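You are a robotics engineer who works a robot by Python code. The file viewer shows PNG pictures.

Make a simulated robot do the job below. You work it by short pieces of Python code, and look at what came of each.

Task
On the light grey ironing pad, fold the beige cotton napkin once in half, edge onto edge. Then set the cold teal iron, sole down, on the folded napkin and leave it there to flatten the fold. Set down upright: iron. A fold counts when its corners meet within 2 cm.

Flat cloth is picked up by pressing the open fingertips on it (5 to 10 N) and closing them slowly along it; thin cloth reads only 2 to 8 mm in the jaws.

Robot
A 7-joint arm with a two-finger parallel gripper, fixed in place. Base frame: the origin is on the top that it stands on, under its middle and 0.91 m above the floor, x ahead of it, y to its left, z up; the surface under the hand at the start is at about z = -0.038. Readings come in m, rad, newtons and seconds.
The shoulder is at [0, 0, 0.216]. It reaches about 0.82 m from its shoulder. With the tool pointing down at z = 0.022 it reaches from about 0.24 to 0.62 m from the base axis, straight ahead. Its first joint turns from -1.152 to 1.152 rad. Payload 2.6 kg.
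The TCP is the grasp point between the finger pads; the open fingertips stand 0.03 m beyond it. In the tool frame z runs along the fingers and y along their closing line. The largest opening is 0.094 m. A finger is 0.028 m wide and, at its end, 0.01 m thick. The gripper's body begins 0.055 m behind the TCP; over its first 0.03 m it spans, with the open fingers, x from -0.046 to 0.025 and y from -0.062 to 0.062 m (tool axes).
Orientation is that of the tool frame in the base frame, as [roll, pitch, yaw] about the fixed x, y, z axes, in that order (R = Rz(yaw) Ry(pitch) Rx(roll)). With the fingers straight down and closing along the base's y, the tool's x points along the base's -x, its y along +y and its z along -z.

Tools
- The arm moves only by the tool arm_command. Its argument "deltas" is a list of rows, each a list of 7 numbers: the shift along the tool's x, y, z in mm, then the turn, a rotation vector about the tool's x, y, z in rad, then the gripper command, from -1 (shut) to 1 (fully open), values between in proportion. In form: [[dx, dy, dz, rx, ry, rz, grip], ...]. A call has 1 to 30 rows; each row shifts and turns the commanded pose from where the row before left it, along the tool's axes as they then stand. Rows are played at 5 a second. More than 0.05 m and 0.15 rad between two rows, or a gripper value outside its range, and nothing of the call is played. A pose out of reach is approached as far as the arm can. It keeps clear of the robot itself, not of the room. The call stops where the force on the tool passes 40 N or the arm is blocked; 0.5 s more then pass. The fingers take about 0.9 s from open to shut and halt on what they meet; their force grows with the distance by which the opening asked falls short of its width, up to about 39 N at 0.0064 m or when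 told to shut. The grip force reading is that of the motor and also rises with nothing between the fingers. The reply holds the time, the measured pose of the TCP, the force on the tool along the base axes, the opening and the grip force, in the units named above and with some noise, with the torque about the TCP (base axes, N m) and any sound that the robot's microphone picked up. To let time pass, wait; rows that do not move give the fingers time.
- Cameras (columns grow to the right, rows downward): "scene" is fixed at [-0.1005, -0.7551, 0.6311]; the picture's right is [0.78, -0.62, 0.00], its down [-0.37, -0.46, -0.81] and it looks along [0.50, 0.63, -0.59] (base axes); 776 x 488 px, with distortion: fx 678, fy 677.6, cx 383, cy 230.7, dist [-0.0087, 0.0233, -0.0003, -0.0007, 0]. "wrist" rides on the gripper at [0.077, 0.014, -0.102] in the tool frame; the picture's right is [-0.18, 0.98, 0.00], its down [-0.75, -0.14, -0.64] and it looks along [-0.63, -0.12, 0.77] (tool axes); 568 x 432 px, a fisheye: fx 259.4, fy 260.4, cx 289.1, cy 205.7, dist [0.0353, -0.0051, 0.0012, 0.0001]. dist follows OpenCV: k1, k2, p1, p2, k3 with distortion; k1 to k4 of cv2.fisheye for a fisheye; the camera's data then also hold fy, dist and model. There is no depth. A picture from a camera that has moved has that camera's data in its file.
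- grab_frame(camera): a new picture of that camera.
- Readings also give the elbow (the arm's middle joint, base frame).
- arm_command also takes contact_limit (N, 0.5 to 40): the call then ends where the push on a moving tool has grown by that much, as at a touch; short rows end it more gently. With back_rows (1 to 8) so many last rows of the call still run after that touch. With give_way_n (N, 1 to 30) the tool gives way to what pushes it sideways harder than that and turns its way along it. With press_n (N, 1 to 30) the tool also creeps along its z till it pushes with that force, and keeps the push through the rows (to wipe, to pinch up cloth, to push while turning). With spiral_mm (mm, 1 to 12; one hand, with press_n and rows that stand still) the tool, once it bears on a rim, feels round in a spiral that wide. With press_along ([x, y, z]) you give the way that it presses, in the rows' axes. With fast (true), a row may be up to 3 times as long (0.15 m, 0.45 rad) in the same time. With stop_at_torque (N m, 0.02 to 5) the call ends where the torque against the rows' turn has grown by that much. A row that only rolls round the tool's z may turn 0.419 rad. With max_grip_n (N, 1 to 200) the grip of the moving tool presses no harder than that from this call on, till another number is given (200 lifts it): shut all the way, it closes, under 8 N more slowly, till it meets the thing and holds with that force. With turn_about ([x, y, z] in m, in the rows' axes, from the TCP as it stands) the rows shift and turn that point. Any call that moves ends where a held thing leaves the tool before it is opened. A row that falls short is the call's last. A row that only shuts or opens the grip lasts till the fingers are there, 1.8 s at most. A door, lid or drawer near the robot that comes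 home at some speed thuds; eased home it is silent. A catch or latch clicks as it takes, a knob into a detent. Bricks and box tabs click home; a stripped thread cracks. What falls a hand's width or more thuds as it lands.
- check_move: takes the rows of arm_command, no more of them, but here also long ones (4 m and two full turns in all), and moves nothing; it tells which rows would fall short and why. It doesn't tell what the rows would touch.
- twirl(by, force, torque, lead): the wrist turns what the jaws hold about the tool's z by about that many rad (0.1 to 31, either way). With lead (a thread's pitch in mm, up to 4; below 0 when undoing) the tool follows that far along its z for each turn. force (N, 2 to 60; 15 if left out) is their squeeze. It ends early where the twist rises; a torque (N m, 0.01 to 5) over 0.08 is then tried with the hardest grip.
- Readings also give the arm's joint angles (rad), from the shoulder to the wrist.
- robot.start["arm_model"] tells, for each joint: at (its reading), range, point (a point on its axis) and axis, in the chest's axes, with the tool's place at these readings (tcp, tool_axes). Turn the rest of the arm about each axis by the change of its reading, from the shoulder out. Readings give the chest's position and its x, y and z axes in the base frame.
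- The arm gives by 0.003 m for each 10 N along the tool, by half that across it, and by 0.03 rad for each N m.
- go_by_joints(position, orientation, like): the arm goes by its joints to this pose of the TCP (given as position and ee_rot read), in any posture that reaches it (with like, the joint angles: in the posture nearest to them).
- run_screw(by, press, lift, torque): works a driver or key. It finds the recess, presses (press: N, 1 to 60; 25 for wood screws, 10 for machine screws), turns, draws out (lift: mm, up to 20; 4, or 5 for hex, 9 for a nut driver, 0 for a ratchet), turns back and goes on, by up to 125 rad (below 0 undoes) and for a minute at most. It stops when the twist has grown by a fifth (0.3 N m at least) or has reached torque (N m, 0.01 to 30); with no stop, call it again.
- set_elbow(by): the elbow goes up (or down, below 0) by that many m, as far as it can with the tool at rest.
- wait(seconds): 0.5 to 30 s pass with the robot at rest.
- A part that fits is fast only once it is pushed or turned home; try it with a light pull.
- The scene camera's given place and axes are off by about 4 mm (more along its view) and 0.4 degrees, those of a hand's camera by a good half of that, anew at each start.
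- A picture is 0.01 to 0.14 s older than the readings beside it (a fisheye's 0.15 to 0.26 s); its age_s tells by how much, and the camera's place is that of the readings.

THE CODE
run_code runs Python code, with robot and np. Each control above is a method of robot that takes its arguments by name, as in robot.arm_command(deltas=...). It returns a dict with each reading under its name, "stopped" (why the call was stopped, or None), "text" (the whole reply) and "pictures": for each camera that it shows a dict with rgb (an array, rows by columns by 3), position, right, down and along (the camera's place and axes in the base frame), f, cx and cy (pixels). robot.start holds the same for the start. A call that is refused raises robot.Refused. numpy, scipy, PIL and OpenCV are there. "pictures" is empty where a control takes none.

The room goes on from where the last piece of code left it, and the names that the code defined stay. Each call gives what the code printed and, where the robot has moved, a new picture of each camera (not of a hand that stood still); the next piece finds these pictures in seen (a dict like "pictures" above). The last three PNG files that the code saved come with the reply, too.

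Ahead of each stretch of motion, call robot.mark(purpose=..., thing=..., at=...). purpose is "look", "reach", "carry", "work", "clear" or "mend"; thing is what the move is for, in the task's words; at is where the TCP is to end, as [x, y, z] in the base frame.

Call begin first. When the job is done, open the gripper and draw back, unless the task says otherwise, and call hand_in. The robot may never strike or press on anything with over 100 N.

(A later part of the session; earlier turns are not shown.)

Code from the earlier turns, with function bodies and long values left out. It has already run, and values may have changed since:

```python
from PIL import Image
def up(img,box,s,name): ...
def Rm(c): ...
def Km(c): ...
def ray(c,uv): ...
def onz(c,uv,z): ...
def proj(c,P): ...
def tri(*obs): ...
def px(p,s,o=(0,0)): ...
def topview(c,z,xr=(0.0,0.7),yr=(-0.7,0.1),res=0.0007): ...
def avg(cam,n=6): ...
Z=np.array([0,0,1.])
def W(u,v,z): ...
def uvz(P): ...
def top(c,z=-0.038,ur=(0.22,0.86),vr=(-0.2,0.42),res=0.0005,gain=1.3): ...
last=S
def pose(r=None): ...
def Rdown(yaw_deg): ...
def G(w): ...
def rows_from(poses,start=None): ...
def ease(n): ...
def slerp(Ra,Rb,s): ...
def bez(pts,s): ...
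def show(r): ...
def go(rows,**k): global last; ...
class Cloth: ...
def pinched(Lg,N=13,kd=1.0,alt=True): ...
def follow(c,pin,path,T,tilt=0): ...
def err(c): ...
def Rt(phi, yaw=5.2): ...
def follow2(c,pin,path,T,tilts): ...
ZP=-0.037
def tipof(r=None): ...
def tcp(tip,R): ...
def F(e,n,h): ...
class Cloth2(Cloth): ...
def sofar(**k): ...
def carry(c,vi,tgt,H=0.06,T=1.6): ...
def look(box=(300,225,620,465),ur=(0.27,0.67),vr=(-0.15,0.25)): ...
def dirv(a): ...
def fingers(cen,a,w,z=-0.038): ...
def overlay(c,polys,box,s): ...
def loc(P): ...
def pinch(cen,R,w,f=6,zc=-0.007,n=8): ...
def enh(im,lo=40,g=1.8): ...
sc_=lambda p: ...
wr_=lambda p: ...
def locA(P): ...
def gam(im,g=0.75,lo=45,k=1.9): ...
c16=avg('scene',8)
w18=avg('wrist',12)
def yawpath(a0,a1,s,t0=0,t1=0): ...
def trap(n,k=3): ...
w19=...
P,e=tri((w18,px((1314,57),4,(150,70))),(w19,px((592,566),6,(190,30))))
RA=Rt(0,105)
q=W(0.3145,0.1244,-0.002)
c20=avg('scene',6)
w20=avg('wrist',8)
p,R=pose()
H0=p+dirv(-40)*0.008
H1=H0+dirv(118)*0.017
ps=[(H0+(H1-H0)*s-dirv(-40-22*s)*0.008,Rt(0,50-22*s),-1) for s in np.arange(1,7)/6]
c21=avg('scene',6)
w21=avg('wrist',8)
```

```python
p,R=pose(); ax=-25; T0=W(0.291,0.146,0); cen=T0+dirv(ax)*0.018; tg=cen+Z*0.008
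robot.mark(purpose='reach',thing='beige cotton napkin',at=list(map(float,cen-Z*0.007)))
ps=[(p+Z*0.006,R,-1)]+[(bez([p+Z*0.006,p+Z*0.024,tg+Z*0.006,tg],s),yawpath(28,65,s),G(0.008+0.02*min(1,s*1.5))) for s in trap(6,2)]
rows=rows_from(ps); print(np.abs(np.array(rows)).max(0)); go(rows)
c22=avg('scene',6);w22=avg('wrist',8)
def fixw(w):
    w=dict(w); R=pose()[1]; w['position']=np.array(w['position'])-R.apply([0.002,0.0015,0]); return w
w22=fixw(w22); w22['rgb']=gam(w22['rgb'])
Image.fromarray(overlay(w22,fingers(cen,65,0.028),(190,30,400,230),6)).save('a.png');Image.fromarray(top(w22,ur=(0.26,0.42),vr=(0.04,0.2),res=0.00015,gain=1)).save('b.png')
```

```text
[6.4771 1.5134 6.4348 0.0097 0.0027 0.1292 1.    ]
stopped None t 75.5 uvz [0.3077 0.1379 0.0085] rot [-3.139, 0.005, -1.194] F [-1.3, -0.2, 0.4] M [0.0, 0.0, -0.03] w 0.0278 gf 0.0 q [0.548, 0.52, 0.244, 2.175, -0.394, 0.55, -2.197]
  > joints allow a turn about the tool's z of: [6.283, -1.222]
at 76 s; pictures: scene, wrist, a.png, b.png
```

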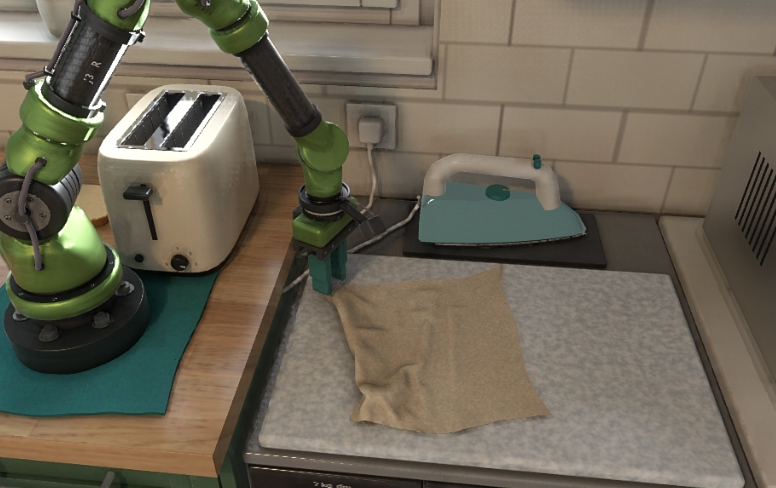

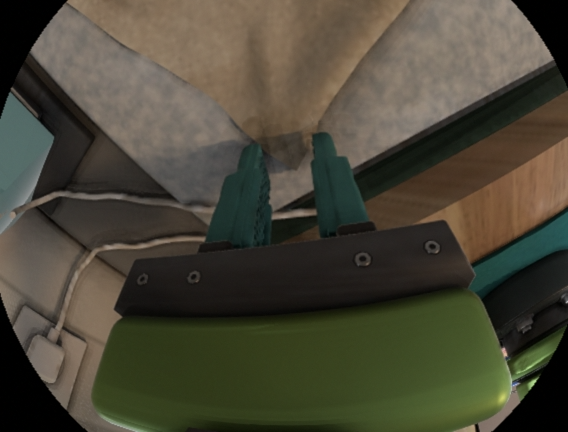

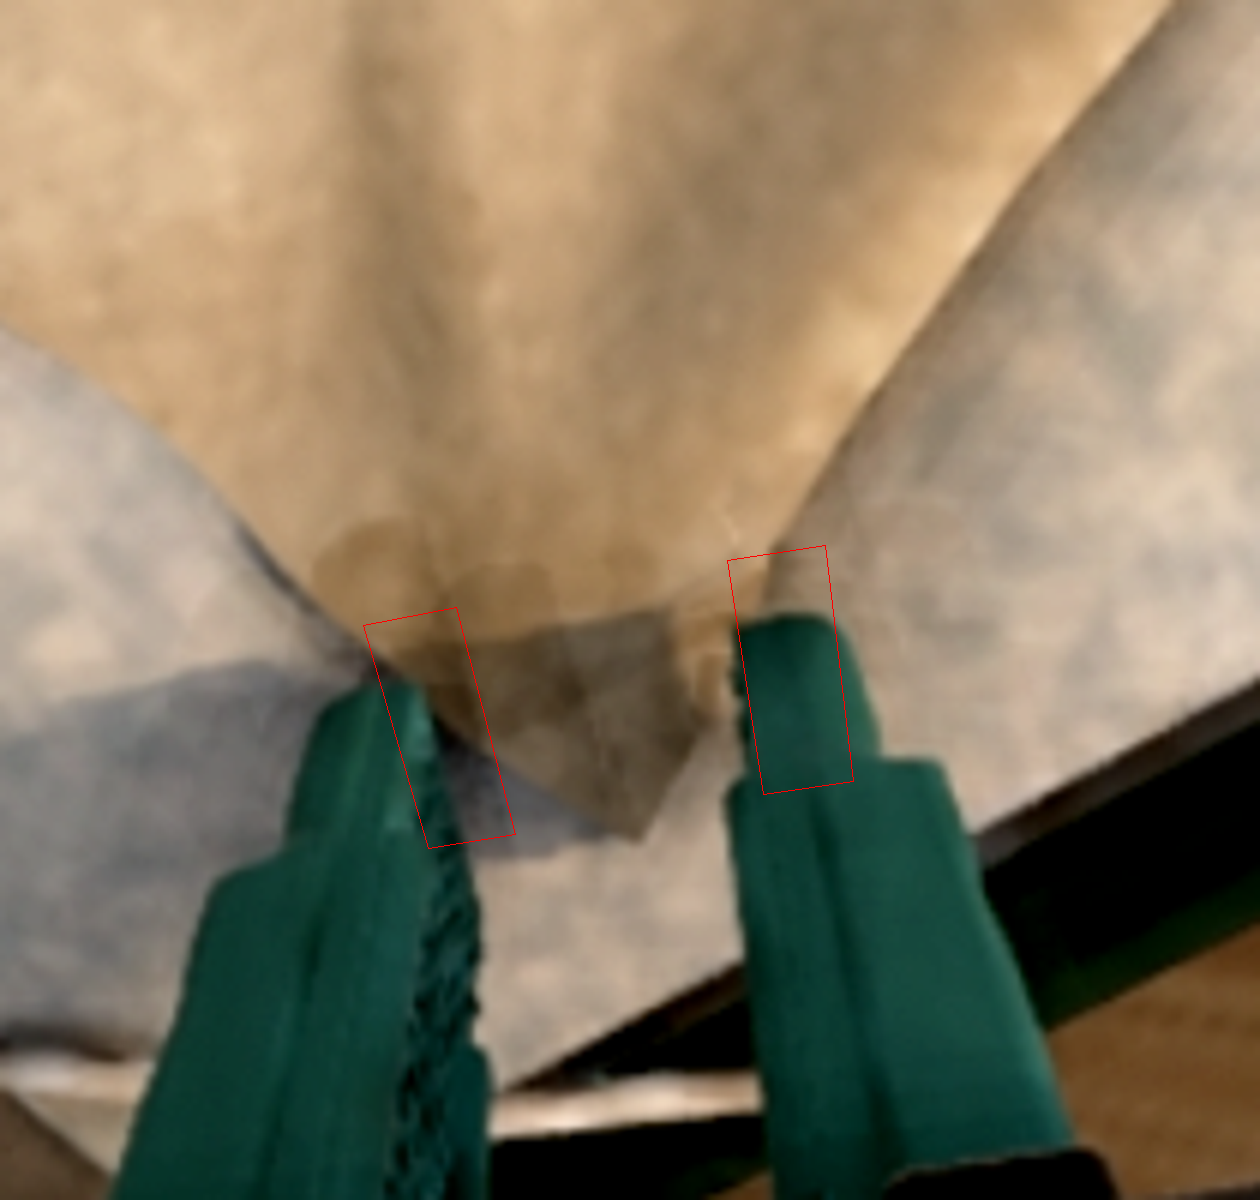

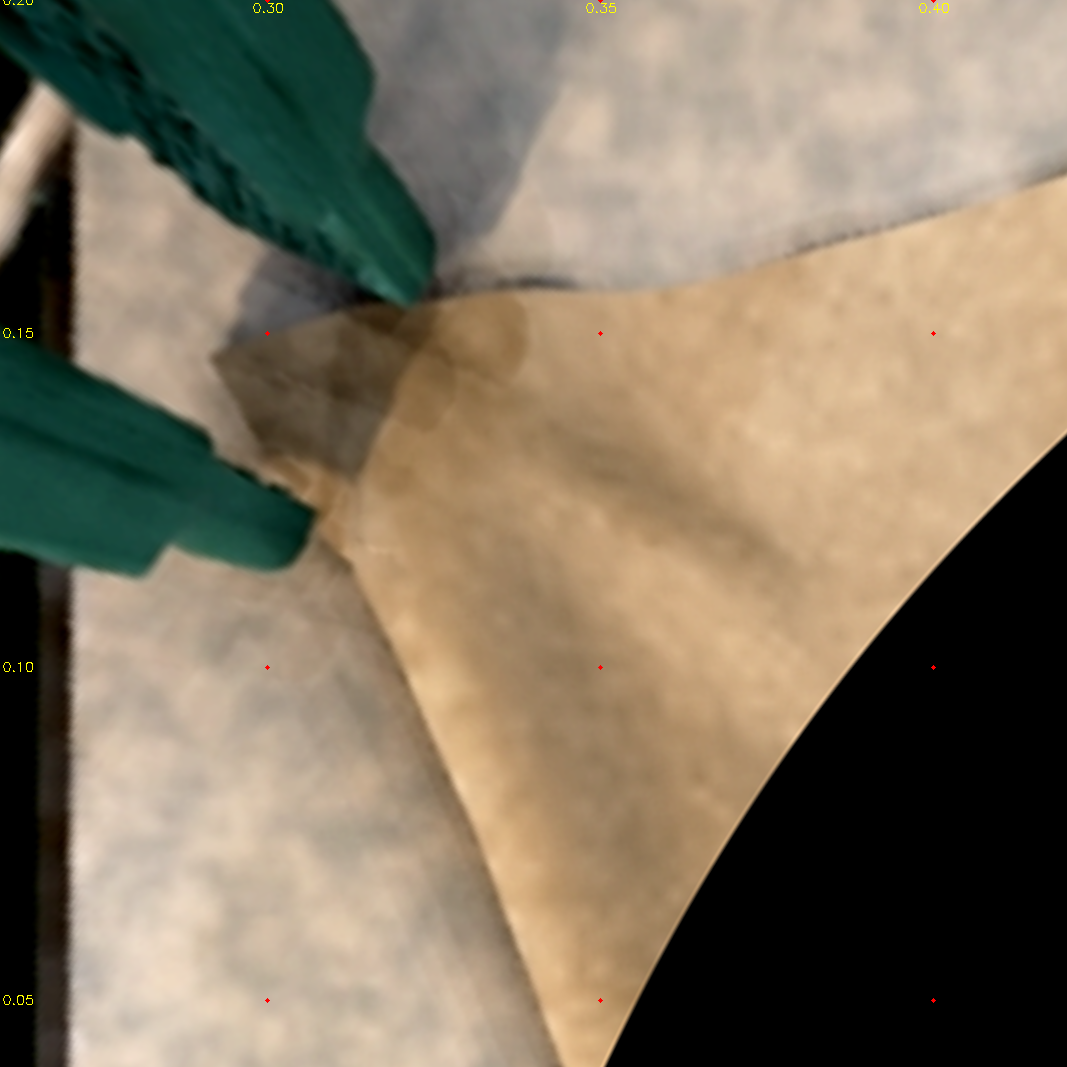

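```python
T0=W(0.292,0.1465,0); cen=T0+dirv(-25)*0.0195+dirv(65)*0.0015
RA=Rt(0,65); pinch(cen,RA,0.028,f=6,n=7)
c23=avg('scene',6);w23=avg('wrist',8)
up(gam(w23['rgb']),(190,30,400,230),6,'a.png');up(gam(c23['rgb']),(300,255,420,365),10,'b.png')
```

```text
stopped stopped in row 5: the force on the tool changed by as much as was asked; the commanded pose now lies on the row's line, as far along as the tool got t 77.0 uvz [ 0.3091  0.1407 -0.0012] rot [-3.133, -0.001, -1.185] F [-0.7, 0.6, -0.5] M [0.02, -0.01, 0.01] w 0.0278 gf 0.0 q [0.532, 0.548, 0.23, 2.171, -0.405, 0.511, -2.175]
  > joints allow a turn about the tool's z of: [6.283, -1.222]
  > stopped in row 5: the force on the tool changed by as much as was asked; the commanded pose now lies on the row's line, as far along as the tool got
stopped None t 80.3 uvz [ 0.3095  0.1409 -0.0065] rot [-3.136, -0.002, -1.182] F [1.0, 0.0, 6.1] M [-0.05, -0.04, 0.04] w 0.0019 gf 39.0 q [0.522, 0.567, 0.222, 2.164, -0.412, 0.499, -2.161]
  > mean force: [-0.3, 0.37, 4.9]
  > joints allow a turn about the tool's z of: [6.283, -1.396]
at 80 s; pictures: scene, wrist, a.png, b.png
```

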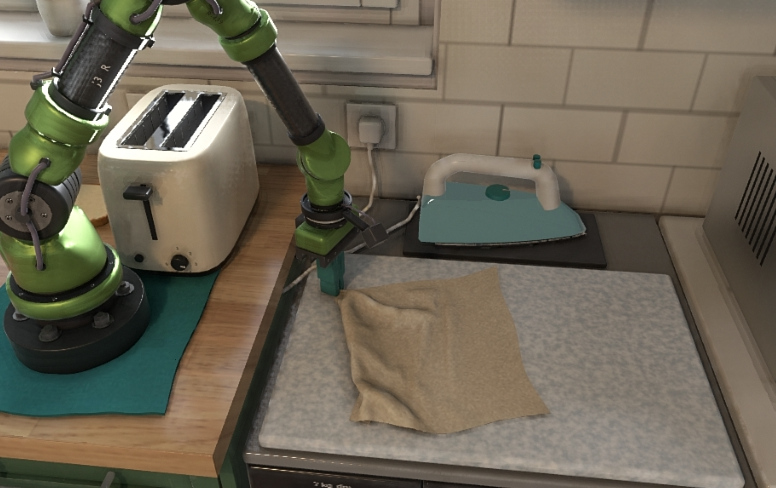

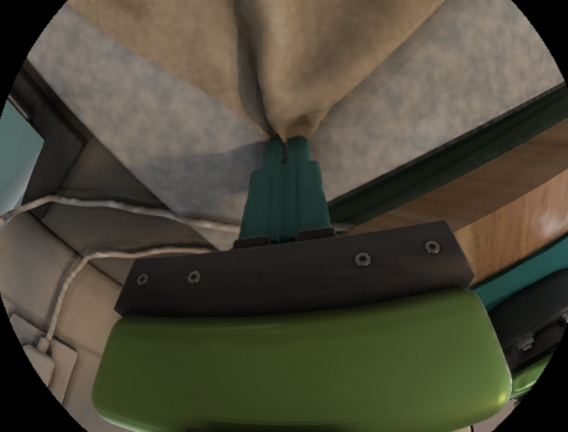

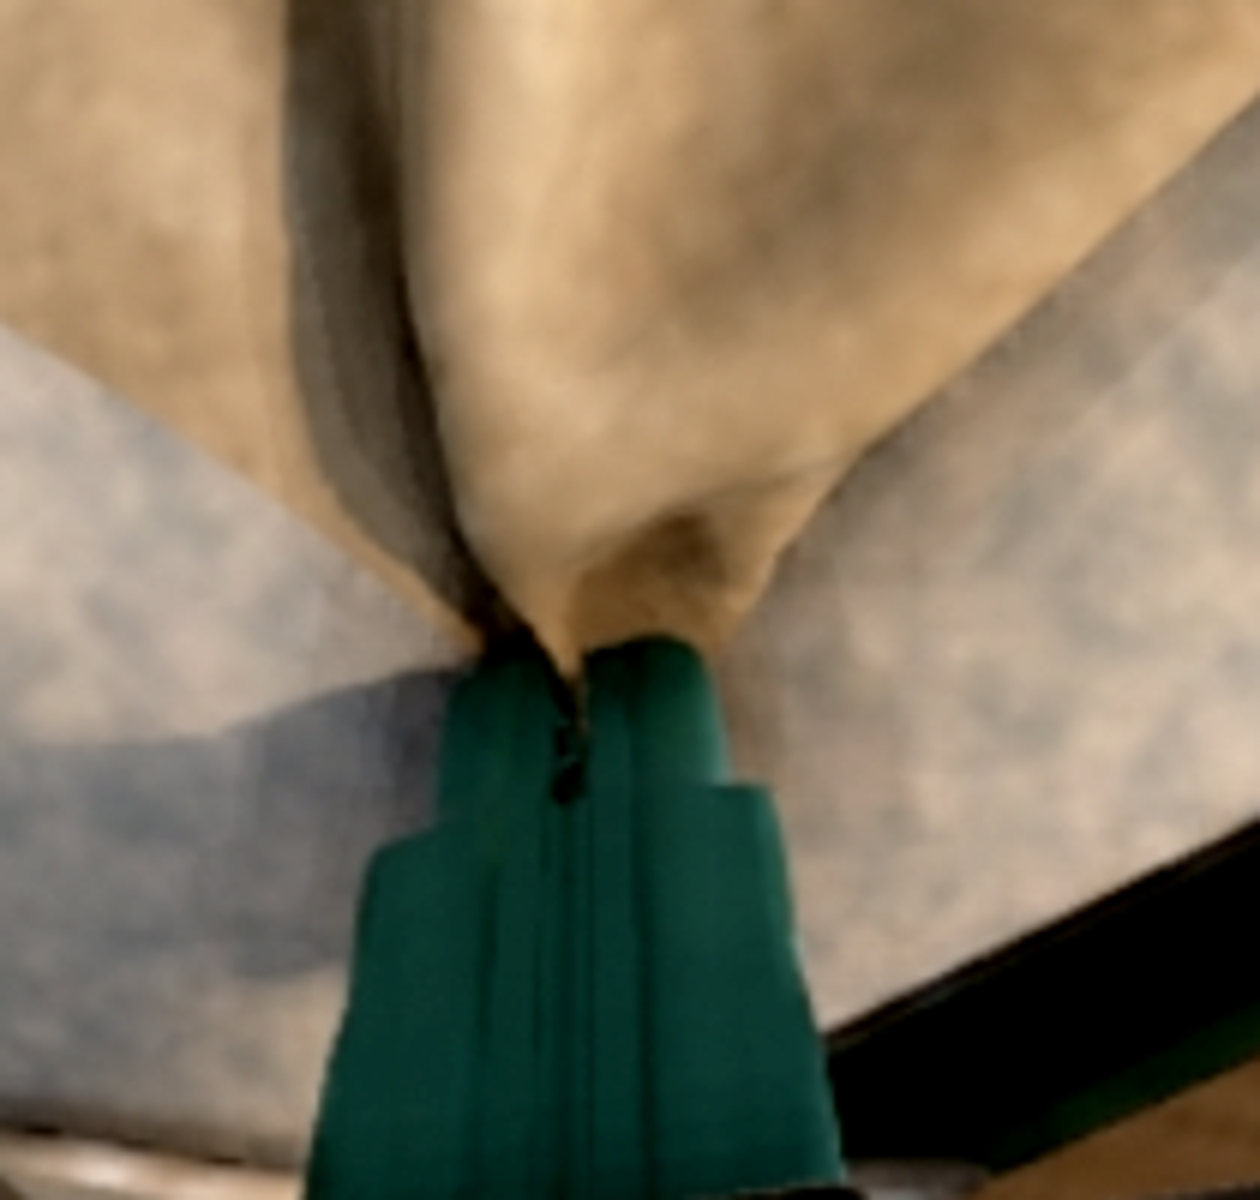

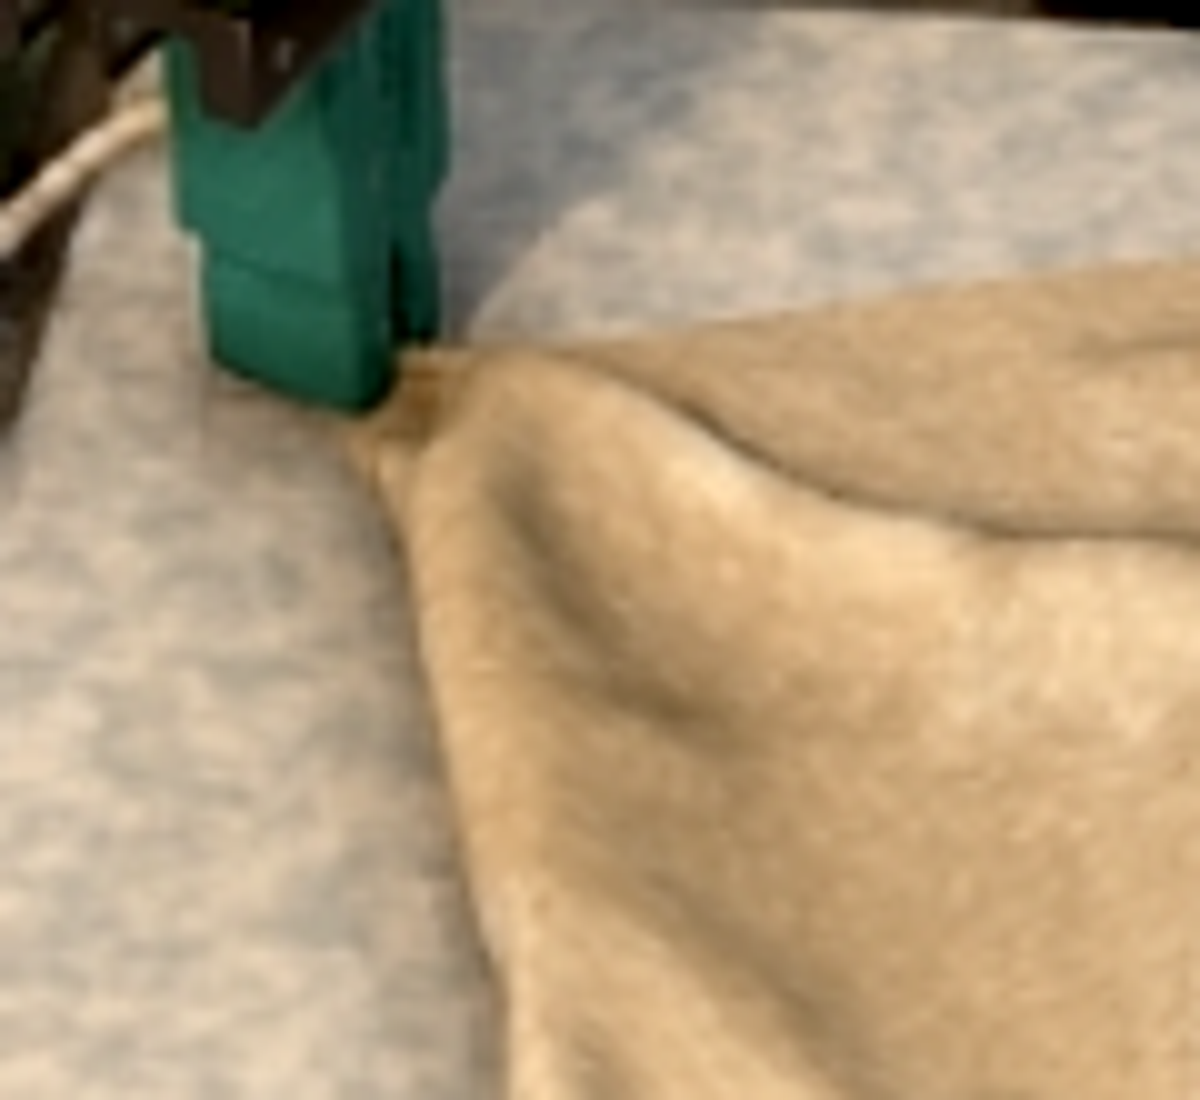

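```python
p,R=pose(); t1=tipof(); end=W(0.425,0.165,ZP+0.105)
robot.mark(purpose='work',thing='beige cotton napkin',at=list(map(float,end+Z*0.03)))
ps=[(bez([t1,W(0.325,0.145,ZP+0.06),W(0.37,0.158,ZP+0.105),end],s)+Z*0.03,yawpath(65,10,s),-1) for s in trap(11,3)]
rows=rows_from(ps); print(np.abs(np.array(rows)).max(0)); go(rows)
c24=avg('scene',6);w24=avg('wrist',6)
up(enh(c24['rgb']),(310,200,580,450),5,'a.png');up(enh(w24['rgb']),(50,0,520,290),3,'b.png')
```

```text
[ 6.5974 16.8482 17.9292  0.0056  0.0019  0.1067  1.    ]
stopped None t 82.8 uvz [0.4241 0.1636 0.0959] rot [3.137, -0.003, -2.149] F [0.0, 0.1, 0.0] M [0.02, 0.0, 0.03] w 0.0019 gf 38.9 q [0.421, 0.574, 0.052, 1.646, -0.332, 1.084, -1.641]
  > joints allow a turn about the tool's z of: [6.283, -1.745]
at 83 s; pictures: scene, wrist, a.png, b.png
```

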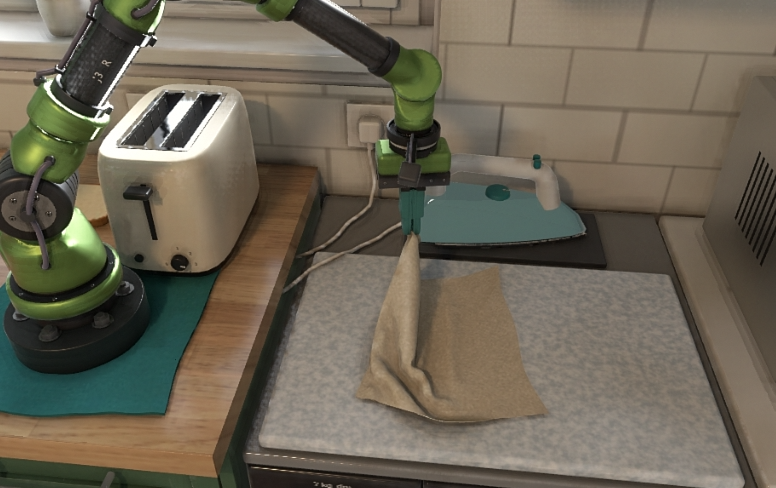

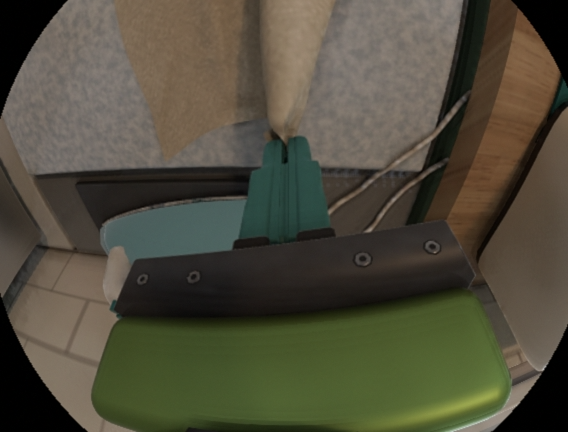

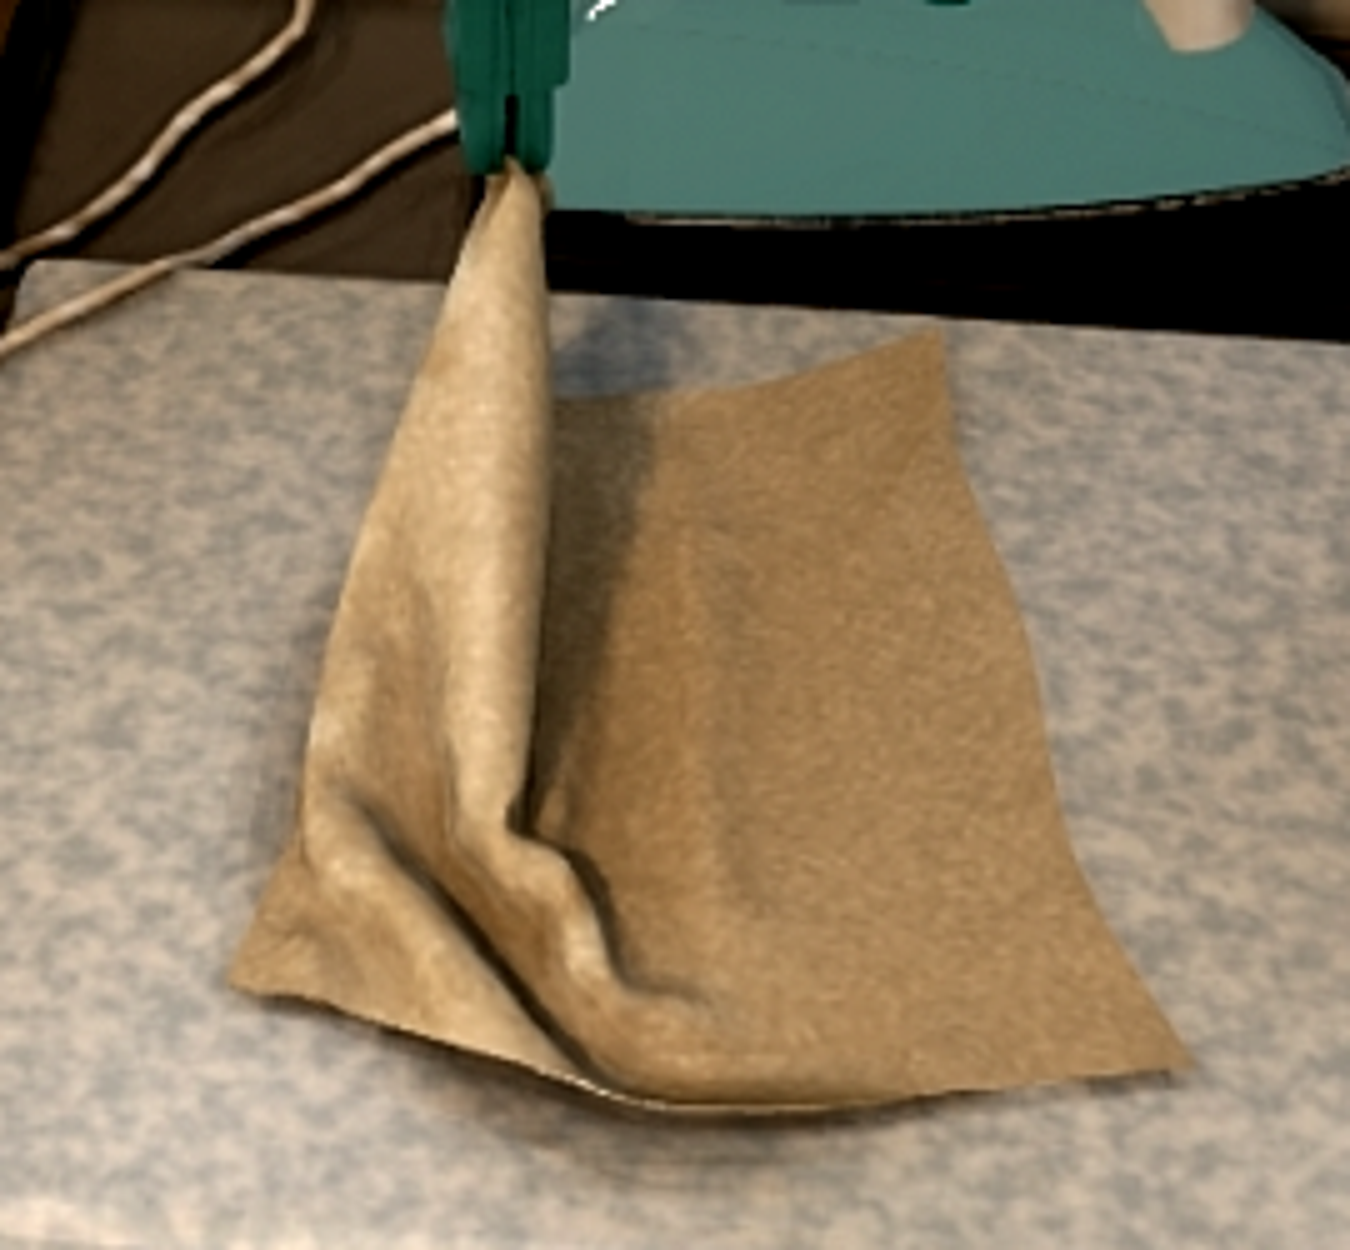

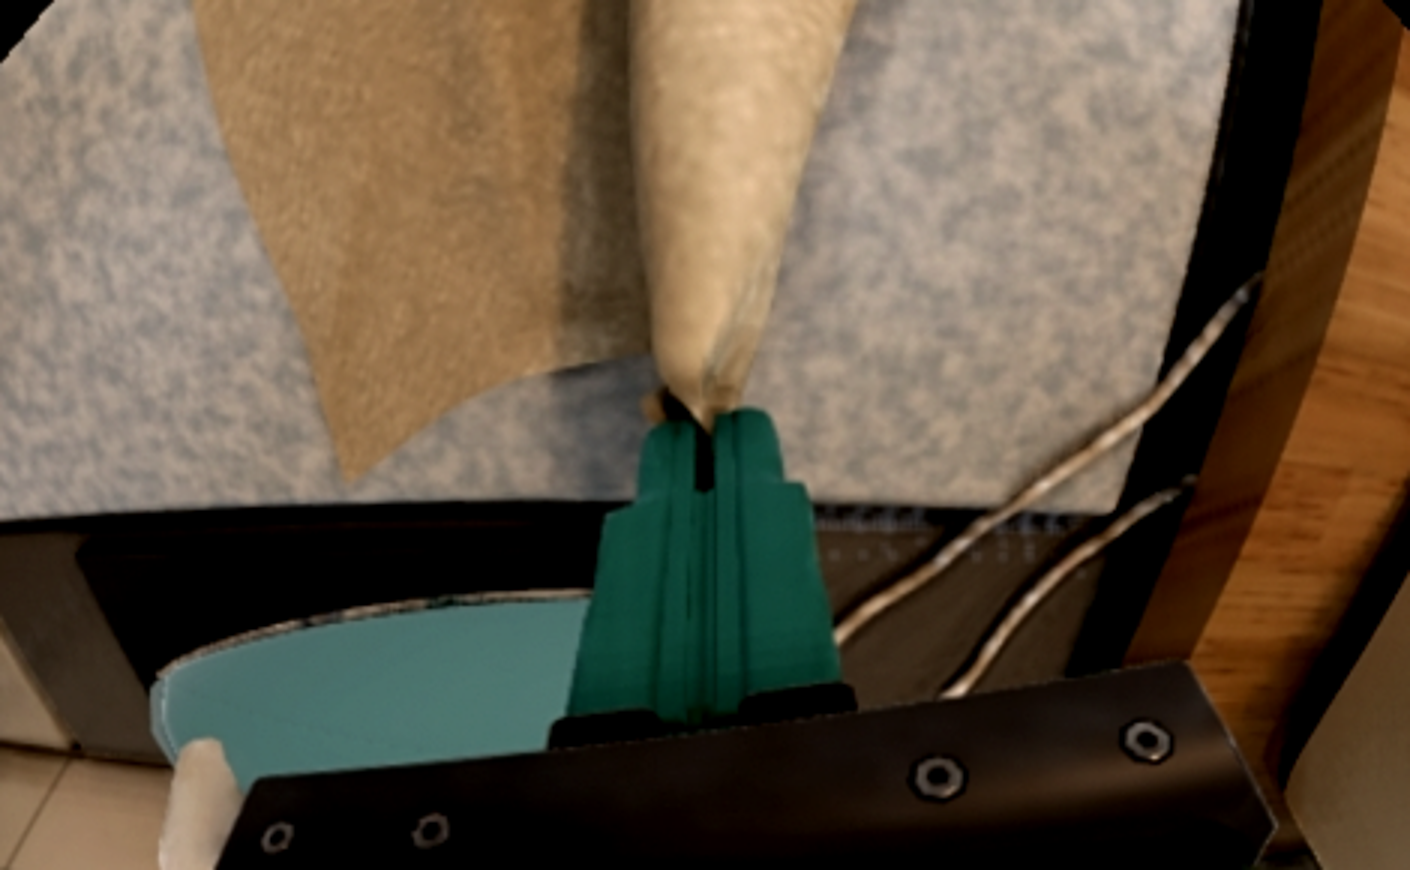

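```python
Bp=onz(c24,px((938,330),5,(310,200)),-0.038); Cp=onz(c24,px((1196,1068),5,(310,200)),-0.038); print(uvz(Bp),uvz(Cp),uvz(onz(fixw(w24),px((348,480),3,(50,0)),-0.038)))
p,R=pose(); t1=tipof(); end=W(0.525,0.192,ZP+0.045)
robot.mark(purpose='work',thing='beige cotton napkin',at=list(map(float,Bp*[1,1,0]-dirv(40)*0.016)))
ps=[(bez([t1,W(0.49,0.182,ZP+0.095),end],s)+Z*0.03,yawpath(10,-42,s),-1) for s in trap(10,3)]
rows=rows_from(ps); print(np.abs(np.array(rows)).max(0)); go(rows)
c25=avg('scene',6);w25=avg('wrist',6)
up(enh(c25['rgb']),(330,200,600,450),5,'a.png');up(enh(w25['rgb']),(50,0,520,290),3,'b.png');up(gam(c25['rgb']),(430,225,530,310),12,'c.png')
```

```text
[ 0.5561  0.2147 -0.038 ] [ 0.6028 -0.0686 -0.038 ] [ 0.5617  0.2175 -0.038 ]
[ 7.4843 15.291  10.5266  0.0045  0.0031  0.1134  1.    ]
stopped None t 85.4 uvz [0.5263 0.1923 0.0386] rot [-3.139, 0.004, -3.06] F [0.5, 0.3, -0.2] M [0.0, 0.02, 0.06] w 0.0019 gf 38.8 q [0.326, 0.995, -0.147, 1.08, -0.209, 1.26, -0.906]
  > joints allow a turn about the tool's z of: [4.712, -2.443]
at 85 s; pictures: scene, wrist, a.png, b.png, c.png
```

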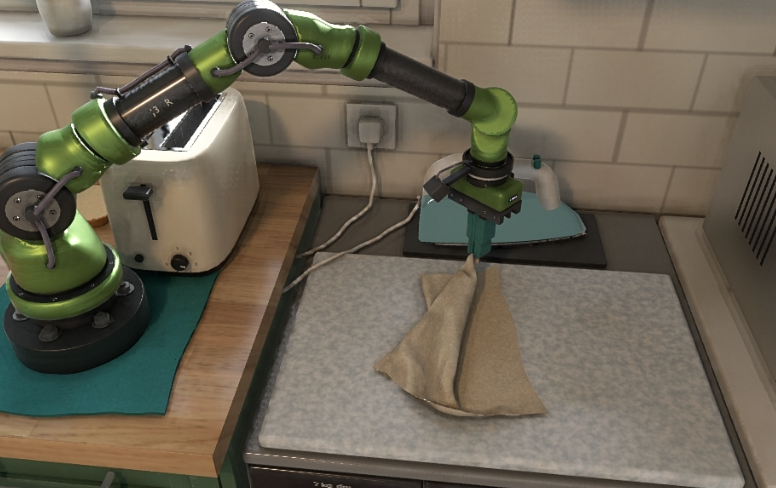

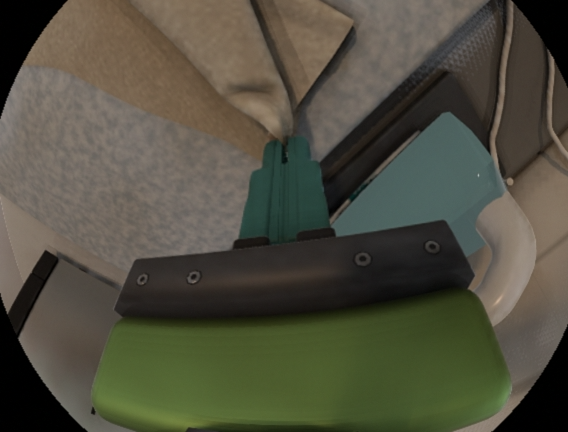

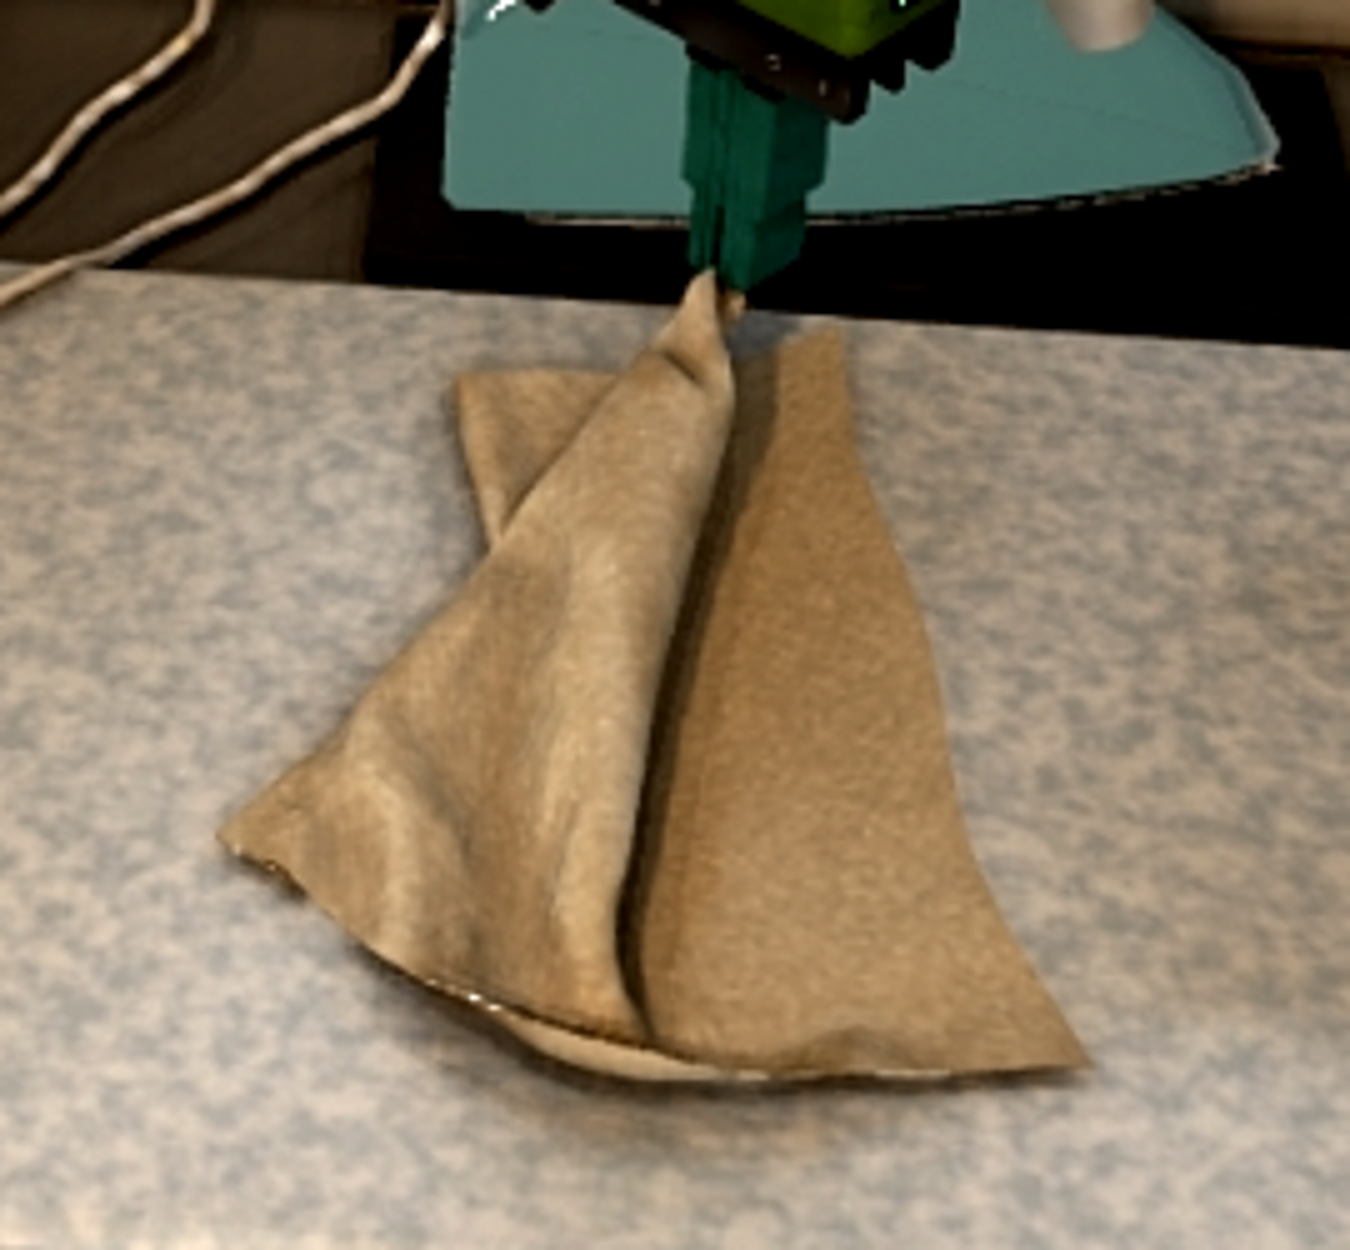

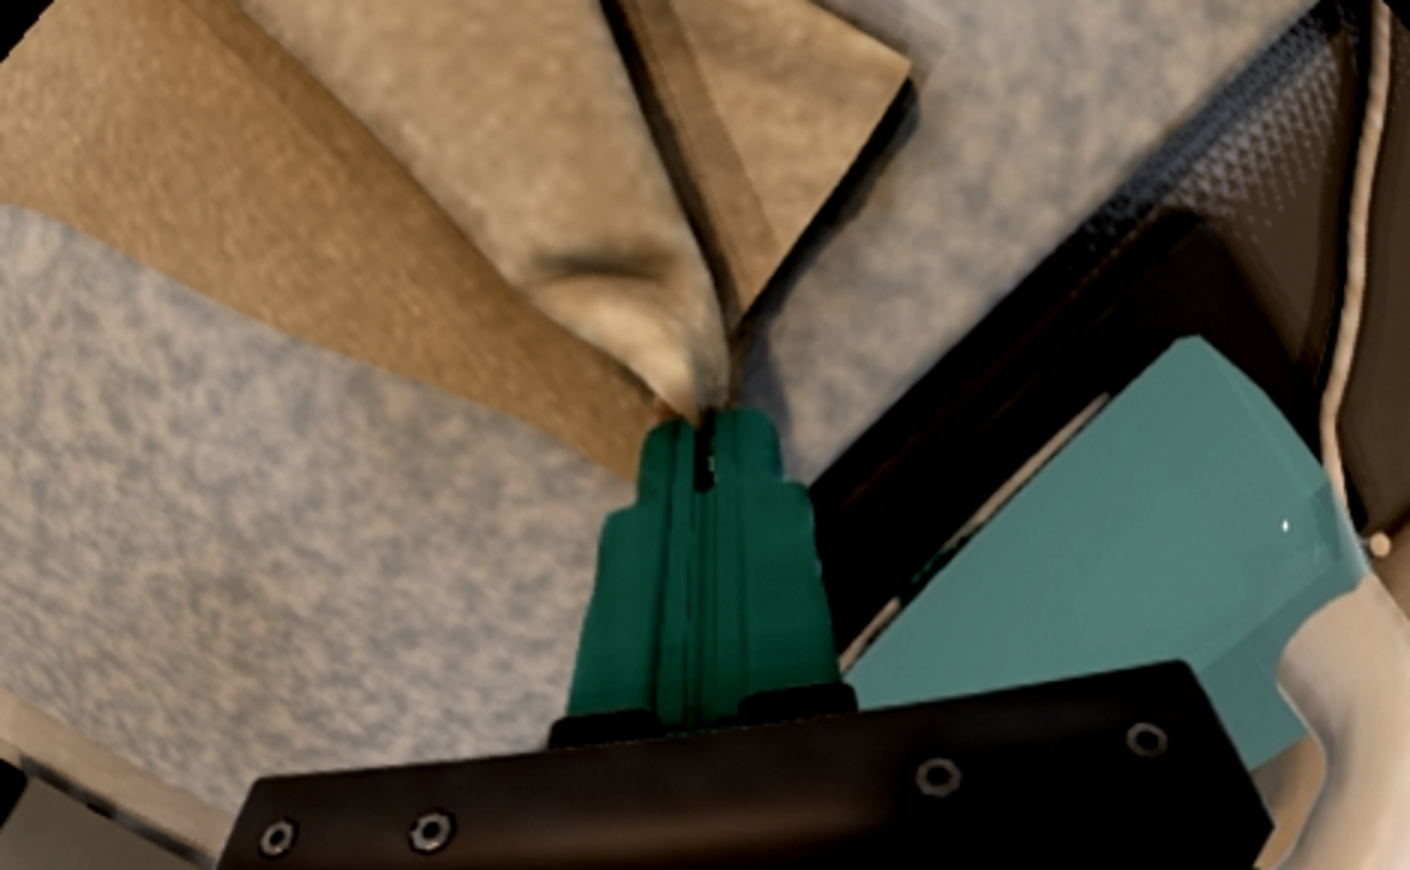

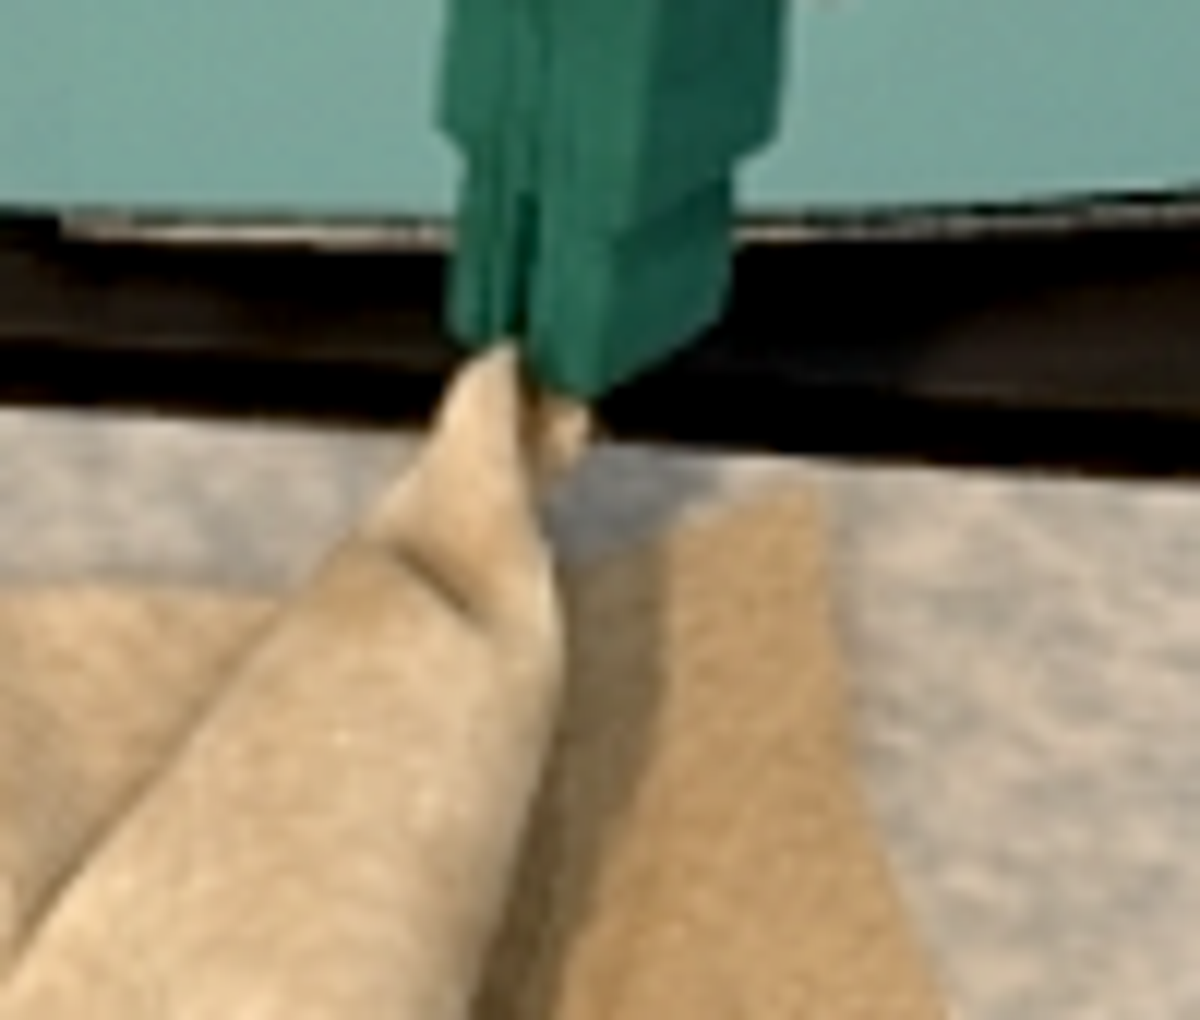

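```python
print('E1',uvz(tri((c25,px((458,378),5,(330,200))),(w25,px((912,65),3,(50,0))))[0]),'B',uvz(onz(c25,px((808,480),12,(430,225)),-0.038)))
p,R=pose(); t1=tipof(); end=W(0.547,0.205,ZP+0.008)
robot.mark(purpose='work',thing='beige cotton napkin',at=list(map(float,end+Z*0.03)))
go(rows_from([(bez([t1,W(0.543,0.202,ZP+0.028),end],s)+Z*0.03,yawpath(-42,-48,s),-1) for s in ease(5)]))
c26=avg('scene',6);w26=avg('wrist',6)
up(enh(c26['rgb']),(330,200,600,450),5,'a.png');up(gam(w26['rgb']),(150,0,420,230),5,'b.png');up(gam(c26['rgb']),(430,225,530,310),12,'c.png')
```

```text
E1 [ 0.4383  0.1768 -0.0336] B [ 0.5557  0.2174 -0.038 ]
stopped None t 86.8 uvz [0.547  0.2048 0.0018] rot [-3.14, 0.0, 3.125] F [0.7, 0.0, 0.5] M [0.02, 0.01, 0.02] w 0.0019 gf 39.2 q [0.323, 1.159, -0.162, 0.885, -0.199, 1.304, -0.81]
  > joints allow a turn about the tool's z of: [4.363, -2.443]
at 87 s; pictures: scene, wrist, a.png, b.png, c.png
```

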